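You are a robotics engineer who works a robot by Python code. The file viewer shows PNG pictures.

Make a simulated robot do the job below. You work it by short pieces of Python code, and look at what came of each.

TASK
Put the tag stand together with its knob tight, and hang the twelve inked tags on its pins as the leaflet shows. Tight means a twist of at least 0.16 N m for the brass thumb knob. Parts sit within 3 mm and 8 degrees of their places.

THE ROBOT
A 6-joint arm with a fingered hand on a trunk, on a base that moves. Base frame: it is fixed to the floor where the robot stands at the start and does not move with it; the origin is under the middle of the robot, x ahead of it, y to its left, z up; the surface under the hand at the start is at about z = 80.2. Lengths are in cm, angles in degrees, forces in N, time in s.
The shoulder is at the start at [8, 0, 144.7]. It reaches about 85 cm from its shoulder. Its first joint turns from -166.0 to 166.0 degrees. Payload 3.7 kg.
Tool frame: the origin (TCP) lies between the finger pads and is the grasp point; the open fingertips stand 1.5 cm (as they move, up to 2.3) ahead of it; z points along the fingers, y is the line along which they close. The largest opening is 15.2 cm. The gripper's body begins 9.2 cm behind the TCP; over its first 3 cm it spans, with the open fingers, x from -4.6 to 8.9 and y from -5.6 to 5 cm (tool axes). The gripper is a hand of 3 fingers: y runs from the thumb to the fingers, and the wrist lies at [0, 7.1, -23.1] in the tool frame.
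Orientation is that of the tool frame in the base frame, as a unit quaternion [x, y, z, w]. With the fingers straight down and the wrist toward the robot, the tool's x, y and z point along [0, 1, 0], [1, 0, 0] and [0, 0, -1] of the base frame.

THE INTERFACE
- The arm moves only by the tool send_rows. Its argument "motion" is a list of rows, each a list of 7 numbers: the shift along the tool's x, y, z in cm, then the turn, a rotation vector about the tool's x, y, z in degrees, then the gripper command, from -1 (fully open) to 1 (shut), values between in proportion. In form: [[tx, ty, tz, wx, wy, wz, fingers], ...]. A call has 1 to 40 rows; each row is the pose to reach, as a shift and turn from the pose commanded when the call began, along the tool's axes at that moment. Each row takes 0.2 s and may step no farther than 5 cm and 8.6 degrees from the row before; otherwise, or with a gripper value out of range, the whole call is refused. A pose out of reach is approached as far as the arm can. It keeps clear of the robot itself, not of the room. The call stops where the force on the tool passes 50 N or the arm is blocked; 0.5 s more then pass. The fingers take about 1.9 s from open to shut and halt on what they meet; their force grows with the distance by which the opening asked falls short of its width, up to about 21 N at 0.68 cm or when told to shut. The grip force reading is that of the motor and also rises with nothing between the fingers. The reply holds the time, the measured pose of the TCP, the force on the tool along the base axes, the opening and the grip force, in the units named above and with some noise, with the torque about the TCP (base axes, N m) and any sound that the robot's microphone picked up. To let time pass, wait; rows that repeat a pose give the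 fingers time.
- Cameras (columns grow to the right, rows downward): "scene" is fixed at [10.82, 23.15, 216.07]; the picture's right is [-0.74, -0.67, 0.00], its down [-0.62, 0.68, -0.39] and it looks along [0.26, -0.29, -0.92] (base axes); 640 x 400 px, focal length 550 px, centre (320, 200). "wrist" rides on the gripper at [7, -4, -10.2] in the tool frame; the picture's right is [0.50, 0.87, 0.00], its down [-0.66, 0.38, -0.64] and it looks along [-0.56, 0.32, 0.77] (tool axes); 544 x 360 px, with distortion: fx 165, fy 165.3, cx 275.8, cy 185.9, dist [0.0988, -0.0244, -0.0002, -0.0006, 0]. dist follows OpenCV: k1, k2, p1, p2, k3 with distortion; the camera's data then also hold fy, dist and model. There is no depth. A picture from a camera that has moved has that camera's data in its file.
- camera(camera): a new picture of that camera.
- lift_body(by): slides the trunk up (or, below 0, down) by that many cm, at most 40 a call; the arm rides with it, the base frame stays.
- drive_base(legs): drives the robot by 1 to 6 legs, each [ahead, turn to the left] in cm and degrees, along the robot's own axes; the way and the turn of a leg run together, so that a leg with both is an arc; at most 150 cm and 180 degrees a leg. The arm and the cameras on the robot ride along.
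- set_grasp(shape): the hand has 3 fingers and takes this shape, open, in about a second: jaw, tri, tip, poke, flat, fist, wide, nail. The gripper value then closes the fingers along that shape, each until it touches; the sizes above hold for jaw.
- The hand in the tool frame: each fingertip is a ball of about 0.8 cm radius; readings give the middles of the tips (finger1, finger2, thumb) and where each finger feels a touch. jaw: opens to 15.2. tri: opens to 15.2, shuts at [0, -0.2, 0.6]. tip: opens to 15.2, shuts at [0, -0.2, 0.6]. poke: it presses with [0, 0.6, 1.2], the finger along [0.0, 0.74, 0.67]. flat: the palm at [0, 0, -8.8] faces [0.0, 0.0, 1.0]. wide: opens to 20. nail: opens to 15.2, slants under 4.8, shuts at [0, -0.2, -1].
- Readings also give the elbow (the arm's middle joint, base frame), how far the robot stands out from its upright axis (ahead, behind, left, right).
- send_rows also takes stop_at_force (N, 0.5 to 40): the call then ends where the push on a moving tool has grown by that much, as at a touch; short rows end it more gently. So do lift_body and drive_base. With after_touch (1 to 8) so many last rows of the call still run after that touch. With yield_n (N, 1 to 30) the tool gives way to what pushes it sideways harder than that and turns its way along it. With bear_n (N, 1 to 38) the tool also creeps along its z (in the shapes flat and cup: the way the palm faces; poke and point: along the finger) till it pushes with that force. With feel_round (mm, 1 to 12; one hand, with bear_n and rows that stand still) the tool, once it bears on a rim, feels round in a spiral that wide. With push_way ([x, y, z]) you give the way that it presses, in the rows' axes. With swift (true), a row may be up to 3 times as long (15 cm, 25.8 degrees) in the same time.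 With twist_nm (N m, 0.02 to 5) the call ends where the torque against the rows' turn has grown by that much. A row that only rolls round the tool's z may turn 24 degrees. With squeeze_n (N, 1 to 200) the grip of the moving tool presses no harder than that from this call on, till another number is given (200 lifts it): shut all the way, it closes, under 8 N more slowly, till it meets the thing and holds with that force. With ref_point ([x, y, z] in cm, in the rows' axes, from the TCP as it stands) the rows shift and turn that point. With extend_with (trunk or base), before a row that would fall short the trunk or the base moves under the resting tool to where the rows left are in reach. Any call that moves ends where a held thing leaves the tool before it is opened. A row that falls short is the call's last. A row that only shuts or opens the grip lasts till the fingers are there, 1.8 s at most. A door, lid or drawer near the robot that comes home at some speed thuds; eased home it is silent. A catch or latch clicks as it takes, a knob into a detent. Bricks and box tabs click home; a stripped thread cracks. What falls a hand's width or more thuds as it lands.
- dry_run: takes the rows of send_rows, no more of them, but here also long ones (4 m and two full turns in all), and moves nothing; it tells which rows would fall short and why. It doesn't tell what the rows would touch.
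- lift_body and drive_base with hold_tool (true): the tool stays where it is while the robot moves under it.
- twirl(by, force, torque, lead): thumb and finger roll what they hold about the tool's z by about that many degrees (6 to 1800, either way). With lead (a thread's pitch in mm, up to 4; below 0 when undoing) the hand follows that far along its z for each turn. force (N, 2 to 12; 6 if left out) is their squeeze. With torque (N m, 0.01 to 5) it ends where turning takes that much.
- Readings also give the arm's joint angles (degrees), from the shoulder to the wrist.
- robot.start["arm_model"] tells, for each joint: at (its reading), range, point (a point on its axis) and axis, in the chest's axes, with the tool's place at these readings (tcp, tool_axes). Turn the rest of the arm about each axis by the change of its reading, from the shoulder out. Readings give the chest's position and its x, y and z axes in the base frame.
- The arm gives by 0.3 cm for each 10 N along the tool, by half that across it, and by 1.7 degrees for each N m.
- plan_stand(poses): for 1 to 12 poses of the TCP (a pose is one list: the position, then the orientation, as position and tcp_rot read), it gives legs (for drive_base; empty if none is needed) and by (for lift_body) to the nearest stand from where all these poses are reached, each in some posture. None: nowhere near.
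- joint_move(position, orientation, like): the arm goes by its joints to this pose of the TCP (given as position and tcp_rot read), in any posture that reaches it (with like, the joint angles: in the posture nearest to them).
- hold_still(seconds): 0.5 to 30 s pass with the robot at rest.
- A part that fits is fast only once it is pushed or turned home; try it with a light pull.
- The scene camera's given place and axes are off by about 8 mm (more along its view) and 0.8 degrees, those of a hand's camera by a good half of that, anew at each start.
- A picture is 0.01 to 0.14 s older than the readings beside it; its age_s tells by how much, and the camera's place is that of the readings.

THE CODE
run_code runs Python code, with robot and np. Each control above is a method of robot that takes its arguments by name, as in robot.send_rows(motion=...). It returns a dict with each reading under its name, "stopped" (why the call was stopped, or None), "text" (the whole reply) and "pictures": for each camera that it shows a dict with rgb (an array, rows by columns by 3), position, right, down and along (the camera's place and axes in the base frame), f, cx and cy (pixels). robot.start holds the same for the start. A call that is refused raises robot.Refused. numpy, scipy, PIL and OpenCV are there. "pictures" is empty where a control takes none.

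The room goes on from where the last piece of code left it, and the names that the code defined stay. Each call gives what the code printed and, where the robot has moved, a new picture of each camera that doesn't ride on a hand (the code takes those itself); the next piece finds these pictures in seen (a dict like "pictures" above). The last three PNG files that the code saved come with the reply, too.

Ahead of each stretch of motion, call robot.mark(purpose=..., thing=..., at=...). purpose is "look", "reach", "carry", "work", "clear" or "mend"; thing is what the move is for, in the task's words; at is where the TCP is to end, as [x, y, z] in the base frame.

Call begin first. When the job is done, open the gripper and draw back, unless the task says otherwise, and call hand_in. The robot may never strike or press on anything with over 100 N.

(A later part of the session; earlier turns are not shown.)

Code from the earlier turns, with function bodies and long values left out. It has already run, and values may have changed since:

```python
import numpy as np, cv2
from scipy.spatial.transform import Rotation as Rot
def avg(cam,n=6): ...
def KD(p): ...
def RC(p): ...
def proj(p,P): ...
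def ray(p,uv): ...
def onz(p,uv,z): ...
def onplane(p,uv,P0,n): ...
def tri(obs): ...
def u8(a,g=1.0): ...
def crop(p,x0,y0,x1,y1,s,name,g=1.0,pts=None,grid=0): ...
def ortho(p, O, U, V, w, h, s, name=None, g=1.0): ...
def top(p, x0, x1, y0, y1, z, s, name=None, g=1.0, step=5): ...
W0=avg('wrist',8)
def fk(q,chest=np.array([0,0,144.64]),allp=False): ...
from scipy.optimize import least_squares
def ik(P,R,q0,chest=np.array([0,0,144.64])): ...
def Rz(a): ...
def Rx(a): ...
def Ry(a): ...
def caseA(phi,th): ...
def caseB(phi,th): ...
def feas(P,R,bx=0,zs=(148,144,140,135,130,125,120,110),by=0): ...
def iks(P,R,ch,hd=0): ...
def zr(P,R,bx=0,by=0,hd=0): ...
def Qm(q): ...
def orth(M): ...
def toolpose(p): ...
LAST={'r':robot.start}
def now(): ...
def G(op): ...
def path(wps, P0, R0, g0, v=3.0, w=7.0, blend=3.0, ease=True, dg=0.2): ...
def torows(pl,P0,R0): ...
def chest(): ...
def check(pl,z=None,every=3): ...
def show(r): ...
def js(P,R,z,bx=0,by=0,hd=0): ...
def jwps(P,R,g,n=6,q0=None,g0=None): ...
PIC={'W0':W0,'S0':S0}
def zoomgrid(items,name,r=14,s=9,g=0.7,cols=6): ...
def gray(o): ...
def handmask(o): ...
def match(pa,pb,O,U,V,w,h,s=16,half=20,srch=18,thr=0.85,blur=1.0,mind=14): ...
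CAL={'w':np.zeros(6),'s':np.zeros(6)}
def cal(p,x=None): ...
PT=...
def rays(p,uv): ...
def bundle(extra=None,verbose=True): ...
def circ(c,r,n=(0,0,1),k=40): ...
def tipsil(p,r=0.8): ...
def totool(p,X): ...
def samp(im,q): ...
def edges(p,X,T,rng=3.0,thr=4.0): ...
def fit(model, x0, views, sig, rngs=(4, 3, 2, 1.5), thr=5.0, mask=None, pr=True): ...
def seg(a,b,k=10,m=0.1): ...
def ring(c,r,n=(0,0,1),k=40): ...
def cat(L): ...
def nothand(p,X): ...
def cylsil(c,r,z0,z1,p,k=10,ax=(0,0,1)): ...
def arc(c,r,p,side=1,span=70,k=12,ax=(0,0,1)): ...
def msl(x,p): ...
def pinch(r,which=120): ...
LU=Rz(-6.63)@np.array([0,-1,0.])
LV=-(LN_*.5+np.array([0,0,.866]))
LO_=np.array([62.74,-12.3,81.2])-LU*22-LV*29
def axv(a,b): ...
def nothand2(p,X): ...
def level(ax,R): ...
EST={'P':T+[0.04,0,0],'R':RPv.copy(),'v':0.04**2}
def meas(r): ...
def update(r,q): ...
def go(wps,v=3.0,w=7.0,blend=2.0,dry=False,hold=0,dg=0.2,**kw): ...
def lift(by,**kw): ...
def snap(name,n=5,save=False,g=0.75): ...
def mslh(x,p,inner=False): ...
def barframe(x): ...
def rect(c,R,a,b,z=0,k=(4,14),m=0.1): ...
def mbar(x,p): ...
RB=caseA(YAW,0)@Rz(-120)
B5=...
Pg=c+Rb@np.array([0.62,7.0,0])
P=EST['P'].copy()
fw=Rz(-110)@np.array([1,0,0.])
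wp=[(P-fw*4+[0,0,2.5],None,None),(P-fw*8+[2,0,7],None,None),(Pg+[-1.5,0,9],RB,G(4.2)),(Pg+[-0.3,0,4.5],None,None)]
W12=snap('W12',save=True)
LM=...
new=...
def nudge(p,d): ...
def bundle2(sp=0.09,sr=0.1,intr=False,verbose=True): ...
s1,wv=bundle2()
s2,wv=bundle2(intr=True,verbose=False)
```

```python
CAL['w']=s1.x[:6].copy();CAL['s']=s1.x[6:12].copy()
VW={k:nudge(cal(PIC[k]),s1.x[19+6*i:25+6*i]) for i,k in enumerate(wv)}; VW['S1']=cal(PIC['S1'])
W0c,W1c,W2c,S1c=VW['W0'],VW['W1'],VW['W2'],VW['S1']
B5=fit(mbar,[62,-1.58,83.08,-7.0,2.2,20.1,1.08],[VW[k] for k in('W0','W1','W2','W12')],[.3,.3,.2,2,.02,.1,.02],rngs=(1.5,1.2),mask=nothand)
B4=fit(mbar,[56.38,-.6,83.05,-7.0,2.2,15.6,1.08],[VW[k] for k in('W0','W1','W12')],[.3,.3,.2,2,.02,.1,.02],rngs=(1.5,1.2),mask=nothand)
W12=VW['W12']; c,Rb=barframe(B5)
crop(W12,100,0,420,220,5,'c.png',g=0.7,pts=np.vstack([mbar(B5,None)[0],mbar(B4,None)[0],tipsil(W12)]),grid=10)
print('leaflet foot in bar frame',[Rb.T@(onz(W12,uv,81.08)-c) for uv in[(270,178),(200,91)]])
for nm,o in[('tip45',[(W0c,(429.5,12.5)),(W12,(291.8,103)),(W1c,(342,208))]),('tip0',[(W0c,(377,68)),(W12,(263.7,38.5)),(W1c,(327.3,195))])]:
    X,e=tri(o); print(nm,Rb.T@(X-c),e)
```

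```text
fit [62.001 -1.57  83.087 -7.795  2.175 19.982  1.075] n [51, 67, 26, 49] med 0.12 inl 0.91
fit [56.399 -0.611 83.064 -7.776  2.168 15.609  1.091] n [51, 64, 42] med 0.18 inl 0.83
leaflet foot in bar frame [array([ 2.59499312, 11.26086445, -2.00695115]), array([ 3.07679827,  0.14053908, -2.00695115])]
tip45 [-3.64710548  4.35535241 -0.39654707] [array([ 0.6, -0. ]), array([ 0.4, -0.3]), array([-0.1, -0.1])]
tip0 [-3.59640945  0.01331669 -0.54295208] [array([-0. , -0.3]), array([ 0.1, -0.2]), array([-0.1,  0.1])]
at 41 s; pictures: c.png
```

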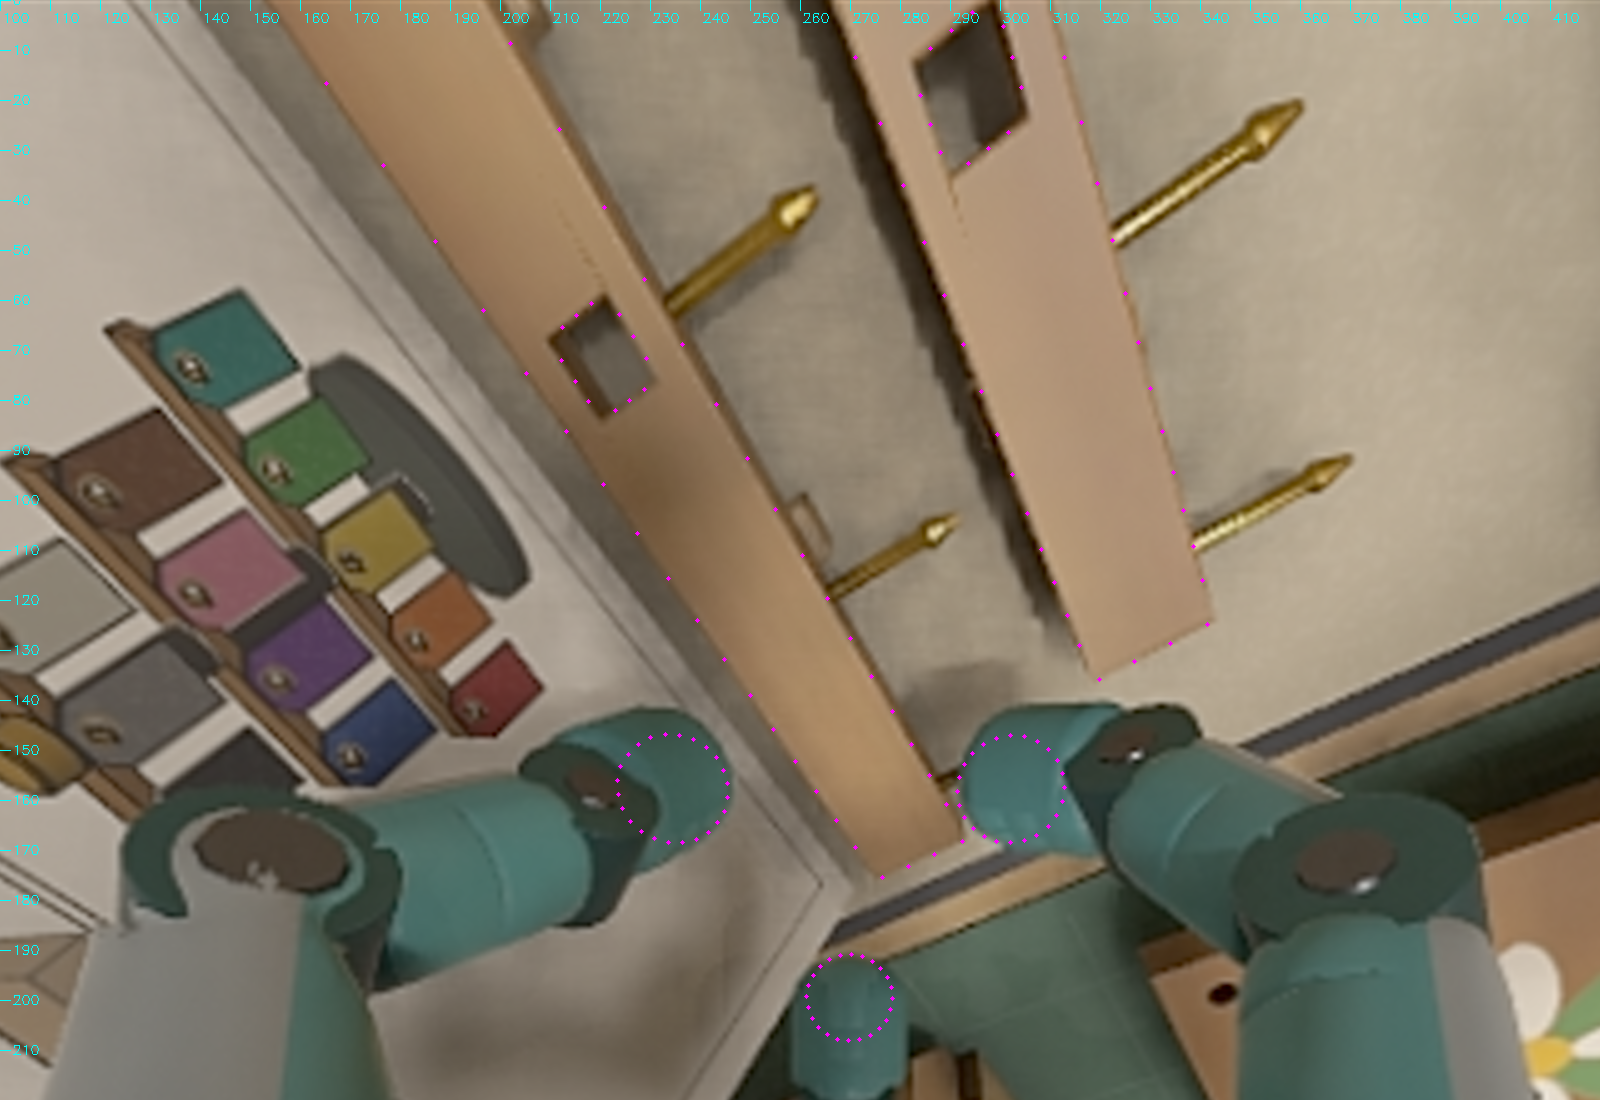

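```python
RB=caseA(B5[3],0)@Rz(-120)
off=W12['position']-cal(PIC['W12'])['position']; print(off); EST['P']=EST['P']+off*0.5
Pg=c+Rb@np.array([0.6,6.9,0]); Pg[2]=83.0
go([(Pg+[0,0,1.8],RB,None),(Pg,None,None)],v=0.5,blend=0,stop_at_force=4)
W13=snap('W13'); crop(W13,100,0,420,240,4,'c.png',g=0.7,pts=np.vstack([mbar(B5,None)[0],tipsil(W13)]),grid=10)
```

```text
[-0.05861681 -0.01437214 -0.03925863]
stopped None | P [63.47  5.19 83.02] inn [-0.11  0.01  0.03] [ 0.29  0.16 -0.04] F [-0.9, 0.3, 0.8] M [0.02, -0.01, -0.03] op 4.23 gf 0.1 q [-12, 58, 12, -42, -68, -84] chest [0.05, -0.01, 133.72]
   fingertips: [[2.59, 1.5, 0.69], [-2.44, 1.41, 0.58], [0.05, -2.91, 0.65]] | touch: [-, [-3.29, 1.36, 1.11], [-0.29, -3.2, 1.34]]
at 44 s; pictures: scene, c.png
```

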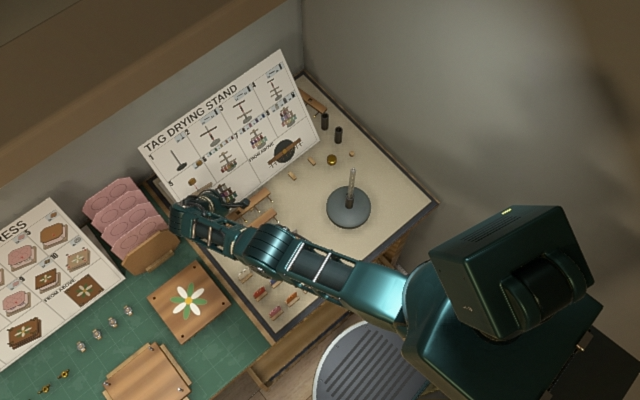

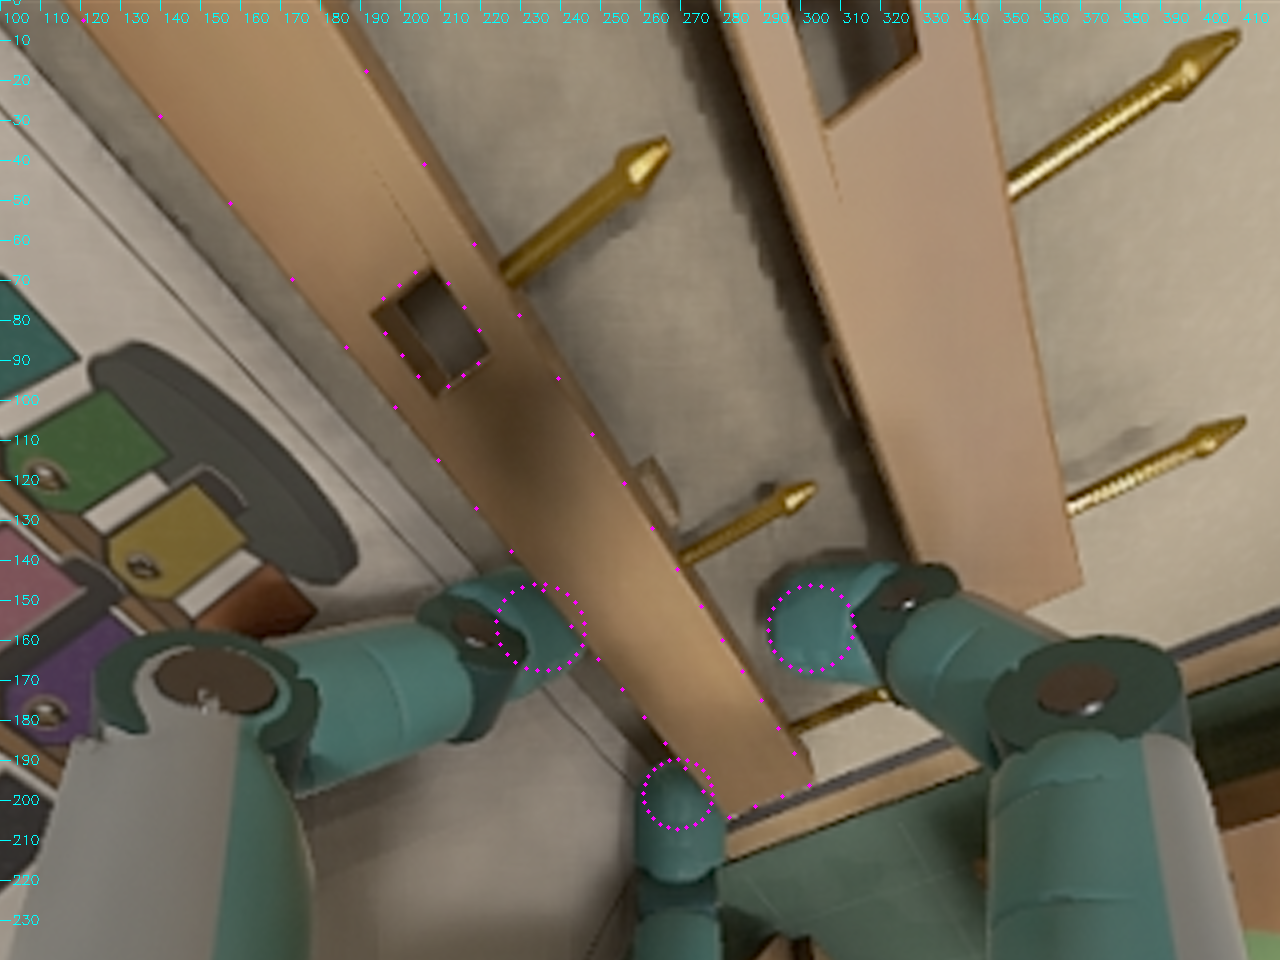

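```python
go([(Pg+Rb@np.array([-0.08,0,0.05]),None,G(2.2))],blend=0,dg=0.1,hold=3,squeeze_n=12)
W14=snap('W14'); crop(W14,100,0,420,240,4,'c.png',g=0.7,pts=np.vstack([mbar(B5,None)[0],tipsil(W14)]),grid=10)
print((np.array(LAST['r']['fingertips'])@EST['R'].T+EST['P']-c)@Rb)
```

```text
stopped None | P [63.46  5.15 83.02] inn [ 0.03 -0.11 -0.07] [ 0.15  0.16 -0.02] F [0.4, 0.0, 0.1] M [0.01, -0.01, -0.02] op 3.5 gf 12.0 q [-12, 56, 16, -42, -70, -86] chest [0.09, -0.01, 133.53]
   mean force: [0.17, 0.28, 0.11] | fingertips: [[2.14, 1.24, 0.49], [-1.35, 0.76, 0.22], [0.03, -1.8, 0.2]] | touch: [[1.57, 1.07, 0.55], [-0.93, 1.11, 0.31], [0.44, -1.52, 0.37]]
[[-1.93775385  6.86681534 -0.54478533]
 [ 1.32616286  8.19359141 -0.28037475]
 [ 1.40963855  5.28647386 -0.27040431]]
at 46 s; pictures: scene, c.png
```

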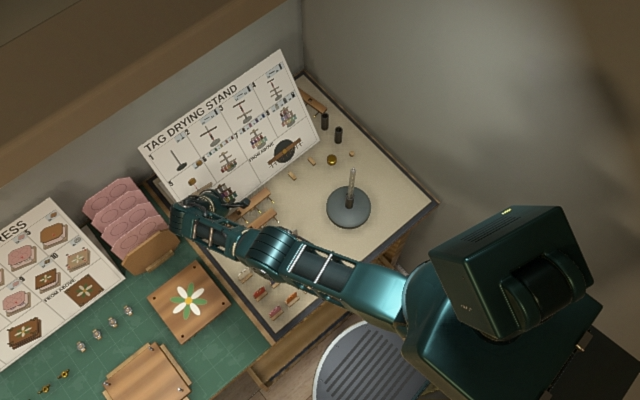

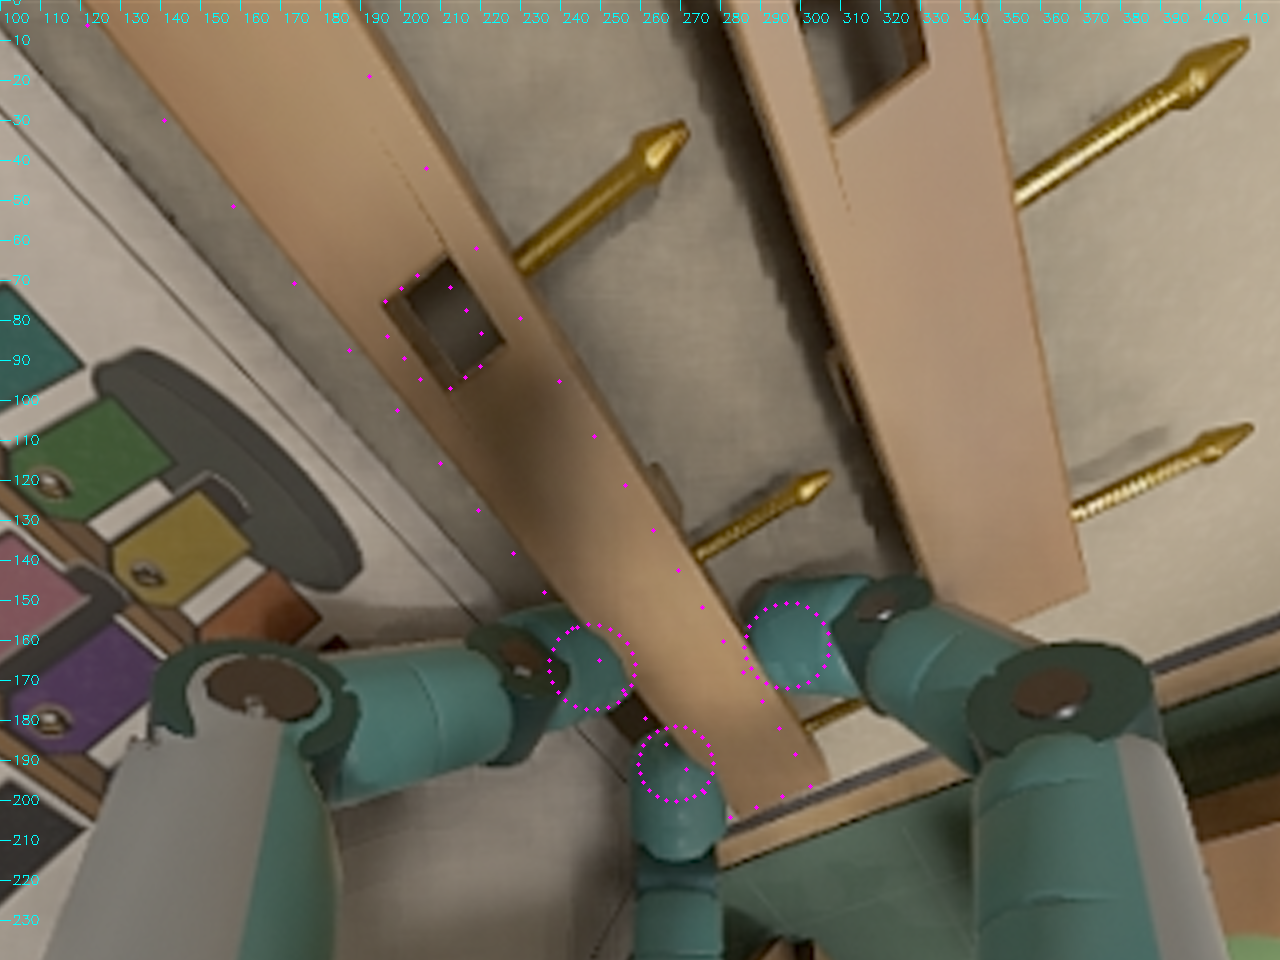

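```python
robot.mark(purpose='carry',thing='five-pin arm',at=[43.2,-15.7,89.8])
lift(2.5); W15=snap('W15')
def mbarL(L):
    def m(x,p):
        c=np.array(x[:3]); R=Rz(x[3])@Rx(x[4])@Ry(x[5])
        out=[rect(c,R,1.09,L/2,0,(4,30),0.04),rect(c,R,.54,.54,0,(4,4),.2)]
        n=int(round(L/4.45+0.5))
        for y in (np.arange(n)-(n-1)/2)*4.45:
            a=c+R@[-1.09,y,-.5]; out.append(cylsil(a,.15,0.6,1.6,p,k=3,ax=-R[:,0]))
        return cat(out)
    return m
def barR(x): return Rz(x[3])@Rx(x[4])@Ry(x[5])
xb0=fit(mbarL(20.0),[*B5[:3],B5[3],0,0],[W13],[.3,.3,.3,2,3,3],rngs=(3,2,1.2),mask=nothand)
xb=fit(mbarL(20.0),[*(B5[:3]+[-.25,0,2.55]),B5[3],0,0],[W15],[.3,.3,.3,2,3,3],rngs=(4,3,2,1.2),mask=nothand)
crop(W15,100,0,420,240,4,'c.png',g=0.7,pts=mbarL(20.0)(xb,W15)[0],grid=10)
```

```text
stopped None | P [63.5   5.18 85.49] inn [ 0.05  0.04 -0.06] [ 0.02  0.11 -0.05] F [-1.0, -0.3, -0.3] M [-0.01, 0.05, 0.01] op 3.39 gf 12.1 q [-12, 56, 17, -42, -71, -86] chest [-0.11, -0.07, 136.01]
   fingertips: [[2.18, 1.21, 0.48], [-1.2, 0.61, 0.0], [0.0, -1.67, 0.2]] | touch: [[1.67, 0.96, 0.53], [-0.78, 0.86, 0.17], [0.46, -1.4, 0.15]]
fit [62.037 -1.552 83.059 -7.351 -0.136 -2.104] n [74] med 0.13 inl 0.88
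fit [61.564 -1.581 86.026 -7.252  0.033 -3.142] n [47] med 0.22 inl 0.74
at 47 s; pictures: scene, c.png
```

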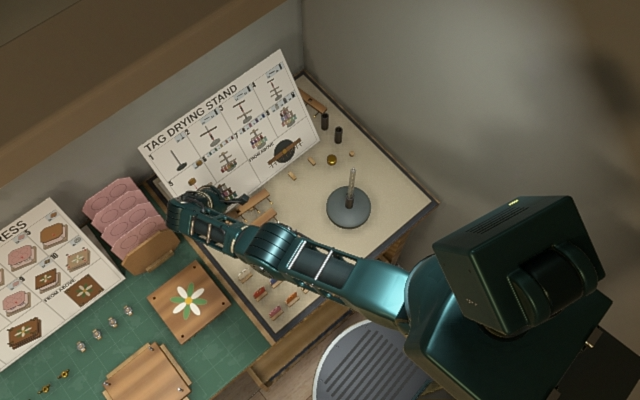

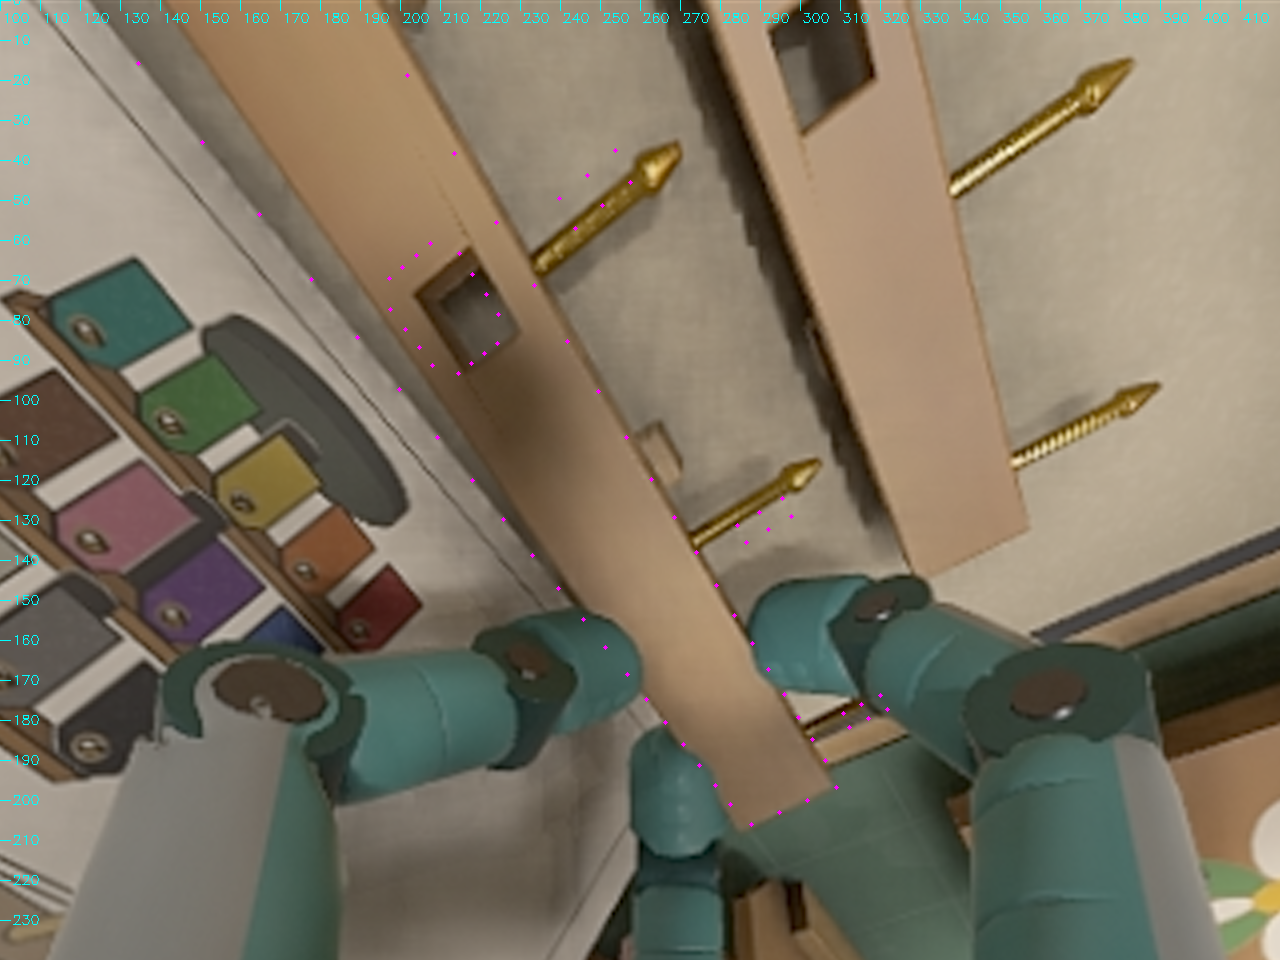

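```python
def pnp(p,loc,uv,x0):
    loc=np.array(loc,float);uv=np.array(uv,float)
    s=least_squares(lambda x:(proj(p,x[:3]+loc@barR(x).T)-uv).ravel(),x0); print('pnp',np.round(s.x,2),np.round(s.fun,1)); return s.x
h=.54
loc=[[-h,-h,0],[h,-h,0],[h,h,0],[-h,h,0],[1.09,10,0],[-1.09,10,0],[-3.6,0,-.5],[-3.6,4.42,-.5]]
xb=pnp(W15,loc,[(217.5,62),(204,74),(217,93.5),(230,82.5),(287,207),(308,196.5),(270.5,37),(305,116.5)],xb)
xb=fit(mbarL(20.0),xb,[W15],[.3,.3,.3,2,3,3],rngs=(1.5,1.2),mask=nothand)
crop(W15,100,0,420,240,4,'c.png',g=0.7,pts=mbarL(20.0)(xb,W15)[0],grid=10)
print((np.array([[1.67, 0.96, 0.53], [-0.78, 0.86, 0.17], [0.46, -1.4, 0.15]])@EST['R'].T+EST['P']-xb[:3])@barR(xb))
```

```text
pnp [61.94 -1.48 84.16 -5.87 10.95 -4.08] [ 0.4 -0.  -0.5  0.2 -0.3  0.3  0.7  0.4 -1.5  0.1  0.5 -0.  -0.2 -0.   0.6 -1. ]
fit [61.938 -1.536 84.154 -5.921 11.468 -7.588] n [66] med 0.17 inl 0.91
[[-1.13350766  6.93021409 -0.43204091]
 [ 1.07557727  8.04254458 -0.58940881]
 [ 1.11407552  5.5184924  -0.06664835]]
at 47 s; pictures: c.png
```

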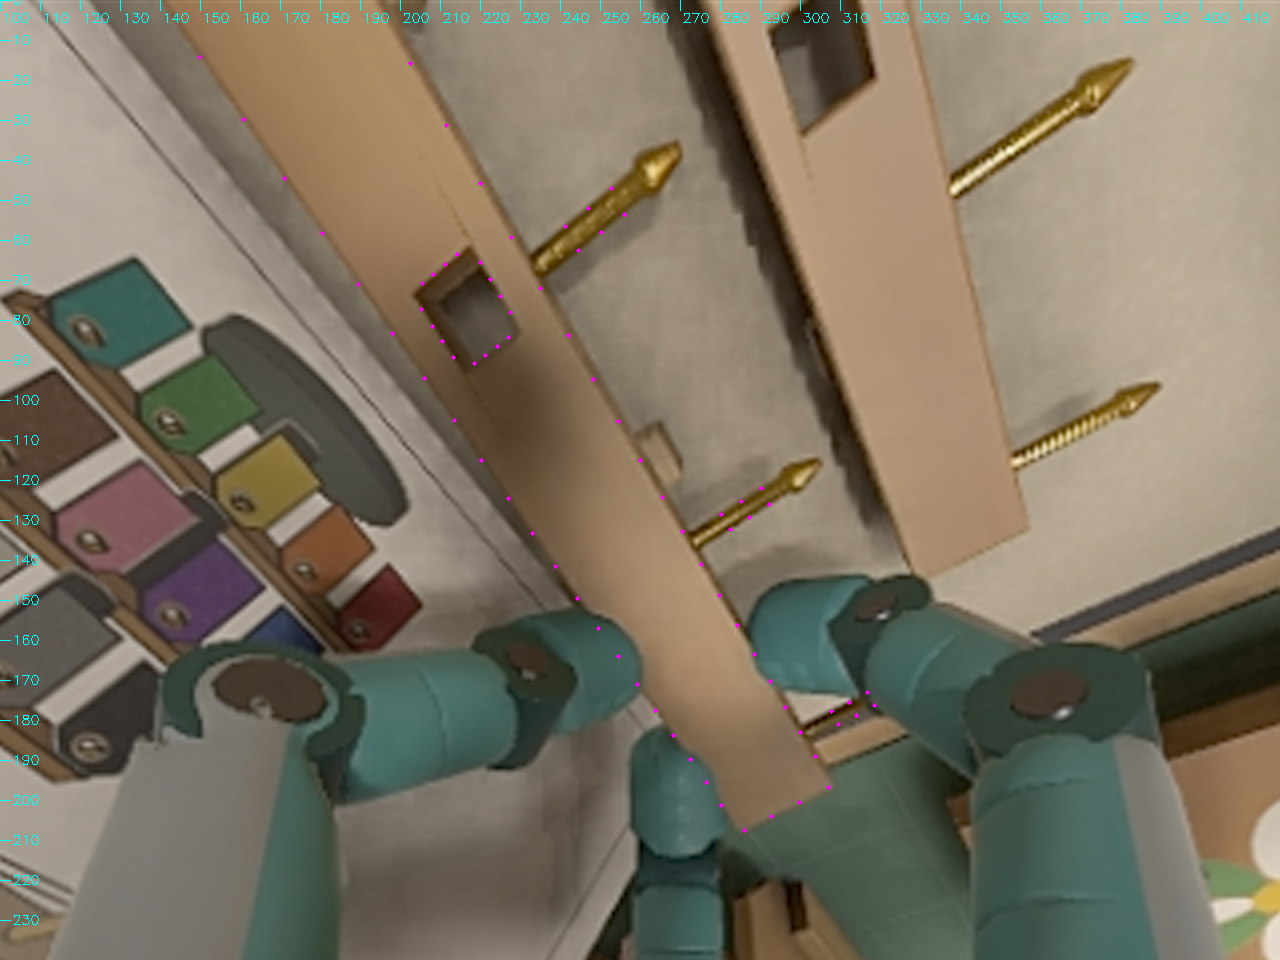

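```python
robot.mark(purpose='mend',thing='five-pin arm',at=(c+Rb@np.array([0.4,1.2,0])).tolist())
lift(-2.6)
P=EST['P'].copy()
Pn=c+Rb@np.array([0.35,1.2,0]); Pn[2]=85.6
go([(None,None,G(4.0)),(P+[0,0,2.4],None,None),(Pn,None,None)],v=1.5,blend=1.0,dg=0.15,hold=1)
W16=snap('W16'); crop(W16,100,0,420,300,4,'c.png',g=0.7,pts=np.vstack([mbar(B5,None)[0],tipsil(W16)]),grid=10)
```

```text
stopped None | P [63.5   5.11 82.97] inn [-0.01 -0.09  0.12] [-0.04 -0.07  0.06] F [1.3, 1.0, 1.4] M [-0.02, 0.04, -0.02] op 3.31 gf 12.2 q [-12, 56, 17, -42, -71, -86] chest [-0.22, 0.03, 133.41]
   fingertips: [[2.06, 1.15, 0.53], [-1.2, 0.61, 0.0], [-0.03, -1.57, 0.18]] | touch: [[1.54, 1.01, 0.59], [-0.83, 0.92, 0.22], [0.4, -1.32, 0.2]]
stopped None | P [62.51 -0.44 85.6 ] inn [ 0.01 -0.03 -0.01] [0.04 0.11 0.06] F [0.1, 0.3, 0.6] M [0.02, -0.04, 0.03] op 3.87 gf 0.1 q [-6, 43, 49, -38, -82, -104] chest [-0.04, 0.05, 133.47]
   fingertips: [[2.52, 1.39, 0.72], [-2.53, 1.44, 0.66], [-0.06, -2.92, 0.76]]
at 50 s; pictures: scene, c.png
```

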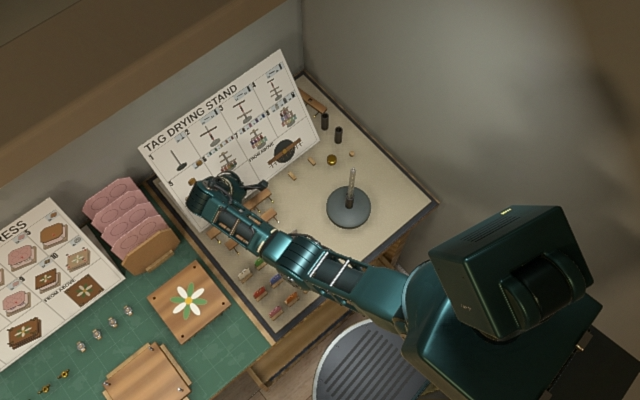

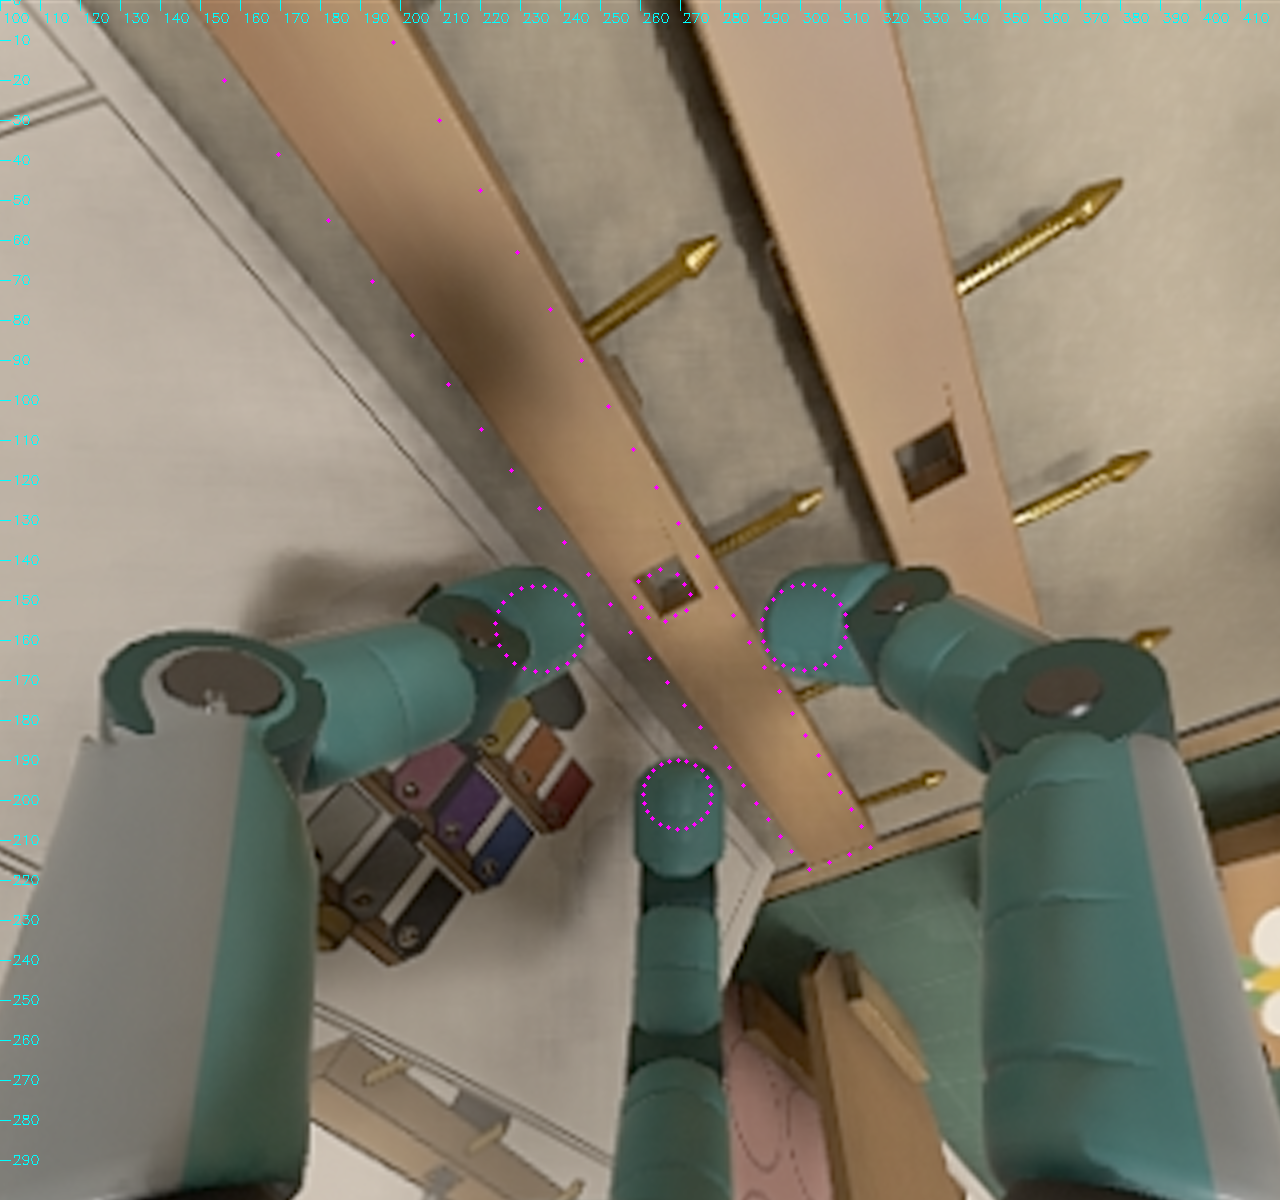

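```python
xb=fit(mbarL(20.0),[*(B5[:3]+[-.2,0,0]),B5[3],0,0],[W16],[.3,.3,.05,2,.2,.2],rngs=(3,2,1.2),mask=nothand)
c=xb[:3]; Rb=Rz(xb[3]); RB=caseA(xb[3],0)@Rz(-120)
Pg=c+Rb@np.array([0.65,1.15,0]); Pg[2]=82.92
go([(Pg+[0,0,1.5],RB,None),(Pg,None,None)],v=0.5,blend=0,stop_at_force=4)
go([(None,None,G(2.2))],blend=0,dg=0.1,hold=3,squeeze_n=8)
robot.mark(purpose='carry',thing='five-pin arm',at=[42.3,-21.3,97.5])
lift(2.5); W17=snap('W17')
xb=fit(mbarL(20.0),[*(c+[-.1,0,2.6]),xb[3],0,0],[W17],[.3,.3,.3,2,3,3],rngs=(4,3,2,1.2),mask=nothand)
crop(W17,100,0,420,300,4,'c.png',g=0.7,pts=mbarL(20.0)(xb,W17)[0],grid=10)
```

```text
fit [61.813 -1.598 82.98  -7.944 -0.302 -0.064] n [95] med 0.16 inl 0.87
stopped stopped in row 6: the force on the tool changed by as much as was asked; the commanded pose now lies on the row's line, as far along as the tool got | P [62.75 -0.51 82.96] inn [0.13 0.04 0.04] [-0.02 -0.09  0.14] F [1.0, 0.5, 0.1] M [0.03, 0.01, -0.02] op 3.96 gf 0.0 q [-7, 45, 40, -40, -76, -99] chest [-0.05, 0.03, 133.47]
   fingertips: [[2.52, 1.39, 0.72], [-2.59, 1.28, 0.64], [-0.06, -2.92, 0.76]] | touch: [-, [-1.89, 1.72, 0.8], -] | stopped in row 6: the force on the tool changed by as much as was asked; the commanded pose now lies on the row's line, as far along as the tool got
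stopped None | P [62.74 -0.57 82.94] inn [-0.02 -0.12 -0.05] [-0.06 -0.09 -0.08] F [3.8, 1.3, 0.3] M [-0.01, -0.03, -0.04] op 3.43 gf 7.8 q [-6, 45, 40, -40, -76, -99] chest [0.0, 0.05, 133.47]
   mean force: [2.47, 0.97, 0.3] | fingertips: [[2.04, 1.19, 0.51], [-2.05, 1.18, 0.49], [0.08, -2.06, 0.4]] | touch: [[1.48, 0.83, 0.48], [-1.64, 1.49, 0.8], [0.49, -1.86, 0.41]]
stopped None | P [62.62 -0.65 85.38] inn [-0.18 -0.11 -0.08] [-0.08  0.09  0.01] F [-0.3, -0.1, -0.3] M [0.0, 0.01, 0.01] op 3.33 gf 5.3 q [-7, 44, 42, -40, -77, -99] chest [0.02, -0.03, 135.84]
   fingertips: [[2.0, 1.26, 0.54], [-1.81, 1.11, 0.44], [0.0, -2.15, 0.53]] | touch: [[1.48, 0.84, 0.52], [-1.35, 1.41, 0.44], [0.45, -1.8, 0.52]]
fit [61.809 -1.602 85.501 -9.123  1.844 -2.128] n [91] med 0.14 inl 0.89
at 55 s; pictures: scene, c.png
```

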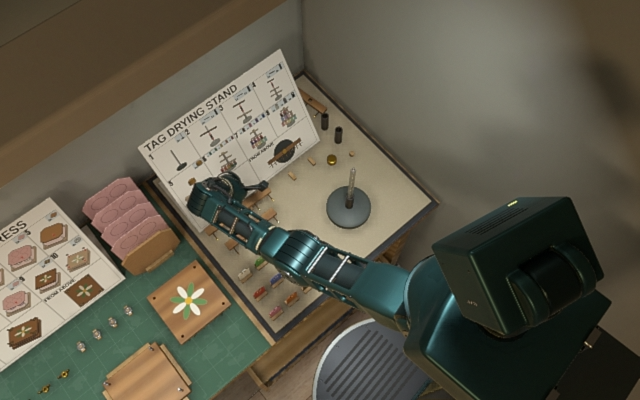

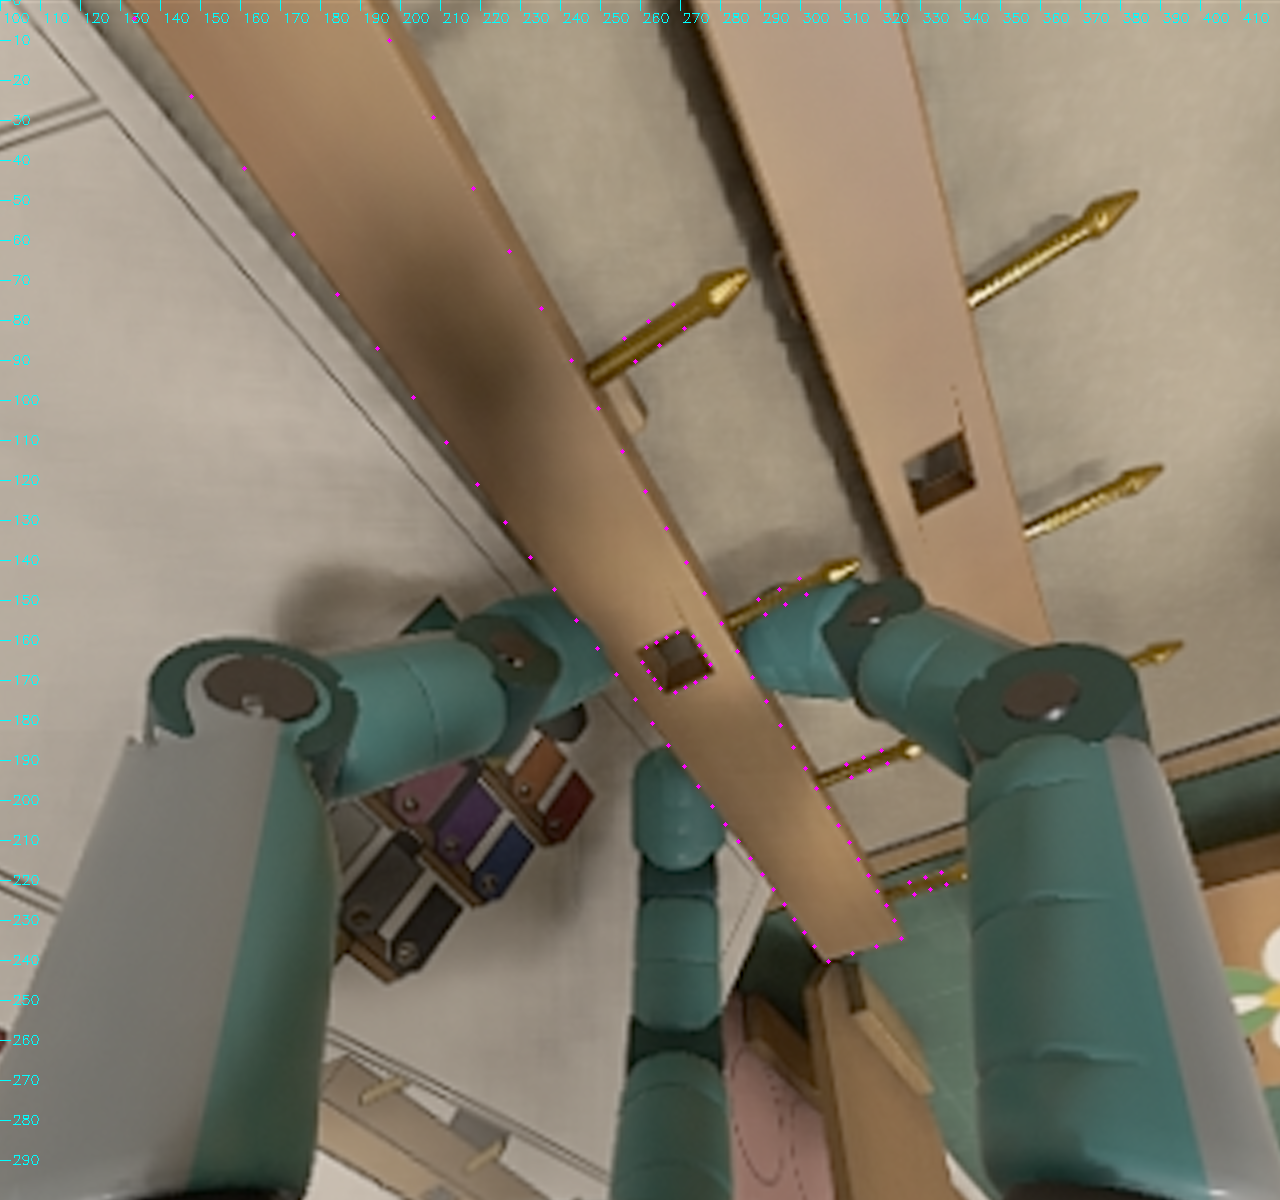

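```python
def inhand(x): return EST['R'].T@(x[:3]-EST['P']),EST['R'].T@barR(x)
def barguess(ih):
    e=Rot.from_matrix(EST['R']@ih[1]).as_euler('ZXY',degrees=True); return np.r_[EST['P']+EST['R']@ih[0],e]
ih=inhand(xb)
lift(LAST['r']['trunk travel left (down, up)'][1]-0.2)
POST=np.array([41.55,-22.45]); PYAW=-7.3
def barpose(ih,c,yaw): 
    R=Rz(yaw)@ih[1].T; return np.array(c)-R@ih[0],R
Pv,Rv=barpose(ih,np.r_[POST,108.0]+Rz(PYAW)@[2.7,2.2,0],PYAW)
wp=[((57,-5,107),None,None),(Pv+[2,2,0.6],Rv,None),(Pv,None,None)]
pl=go(wp,v=2.5,dry=True)
```

```text
stopped None | P [62.68 -0.66 97.07] inn [ 0.09 -0.02 -0.01] [-0.04 -0.05  0.07] F [-0.7, -0.4, 1.1] M [0.0, 0.0, 0.02] op 3.29 gf 6.2 q [-6, 45, 41, -40, -76, -99] chest [0.16, 0.03, 147.61]
   fingertips: [[2.0, 1.26, 0.54], [-1.95, 1.1, 0.41], [0.0, -2.15, 0.53]] | touch: [[1.57, 0.75, 0.43], [-1.53, 1.35, 0.53], [0.46, -1.8, 0.56]]
0 [62.4 -0.9 97.6] [[-6, 43, 45, -39, -78, -101]] elbow [ 34.   3. 125.]
3 [ 59.4  -3.2 102.9] [[-4, 35, 72, -38, -91, -114]] elbow [ 31.   2. 122.]
6 [ 55.7  -6.7 107.2] [[0, 31, 89, -37, -100, -126]] elbow [ 29.   0. 120.]
9 [ 51.3 -12.4 107.8] [[8, 26, 100, -35, -101, -136]] elbow [ 26.  -2. 118.]
12 [ 46.9 -18.  108.2] [[17, 22, 108, -32, -100, -146]] elbow [ 23.  -4. 117.]
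14 [ 45.3 -19.6 107.8] [[20, 20, 110, -30, -99, -148]] elbow [ 22.  -5. 117.]
15 every row is in reach
fingertips at the last pose, as now bent (base frame): [[42.8, -19.3, 107.4], [46.5, -17.8, 107.2], [46.0, -21.5, 107.3]]
at 57 s; pictures: scene
```

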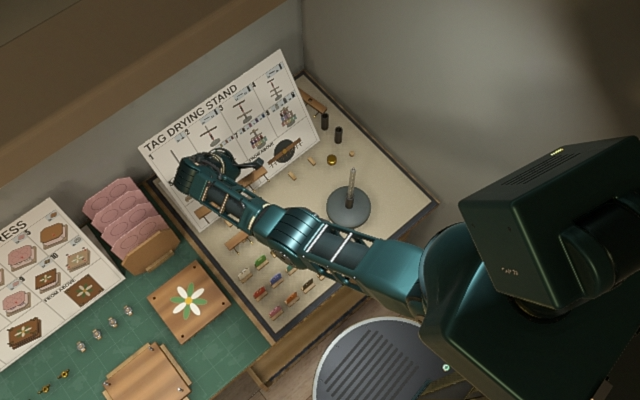

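```python
go(wp,v=2.5,hold=1); W18=snap('W18',n=8)
xb=fit(mbarL(20.0),barguess(ih),[W18],[.3,.3,.3,2,3,3],rngs=(4,3,2,1.2),mask=nothand)
def postpts(c=None,yaw=None):
    c=POST if c is None else c; R=Rz(PYAW if yaw is None else yaw)
    return np.vstack([rect(np.r_[c,104.5],R,.51,.51,0,(3,3),0)[0],circ(np.r_[c,105.55],.2,k=8)])
crop(W18,150,0,420,260,5,'c.png',g=0.7,pts=np.vstack([mbarL(20.0)(xb,W18)[0],postpts()]),grid=10)
u=proj(W18,np.r_[POST,105]); crop(W18,round(u[0])-25,round(u[1])-20,round(u[0])+25,round(u[1])+40,16,'c2.png',g=0.8,pts=postpts(),grid=10)
```

```text
stopped None | P [ 45.13 -19.64 107.76] inn [-0.17 -0.   -0.08] [-0.09 -0.02 -0.26] F [-0.8, -0.5, 0.2] M [0.04, 0.03, 0.0] op 3.31 gf 5.2 q [20, 20, 110, -30, -99, -148] chest [0.15, 0.03, 147.61]
   fingertips: [[1.99, 1.11, 0.44], [-1.99, 1.25, 0.52], [0.01, -2.1, 0.48]] | touch: [[1.58, 0.77, 0.51], [-1.54, 1.52, 0.49], [0.57, -1.85, 0.63]]
fit [ 44.369 -20.684 108.025  -8.102  -1.422   2.061] n [89] med 0.14 inl 0.85
at 61 s; pictures: scene, c.png, c2.png
```

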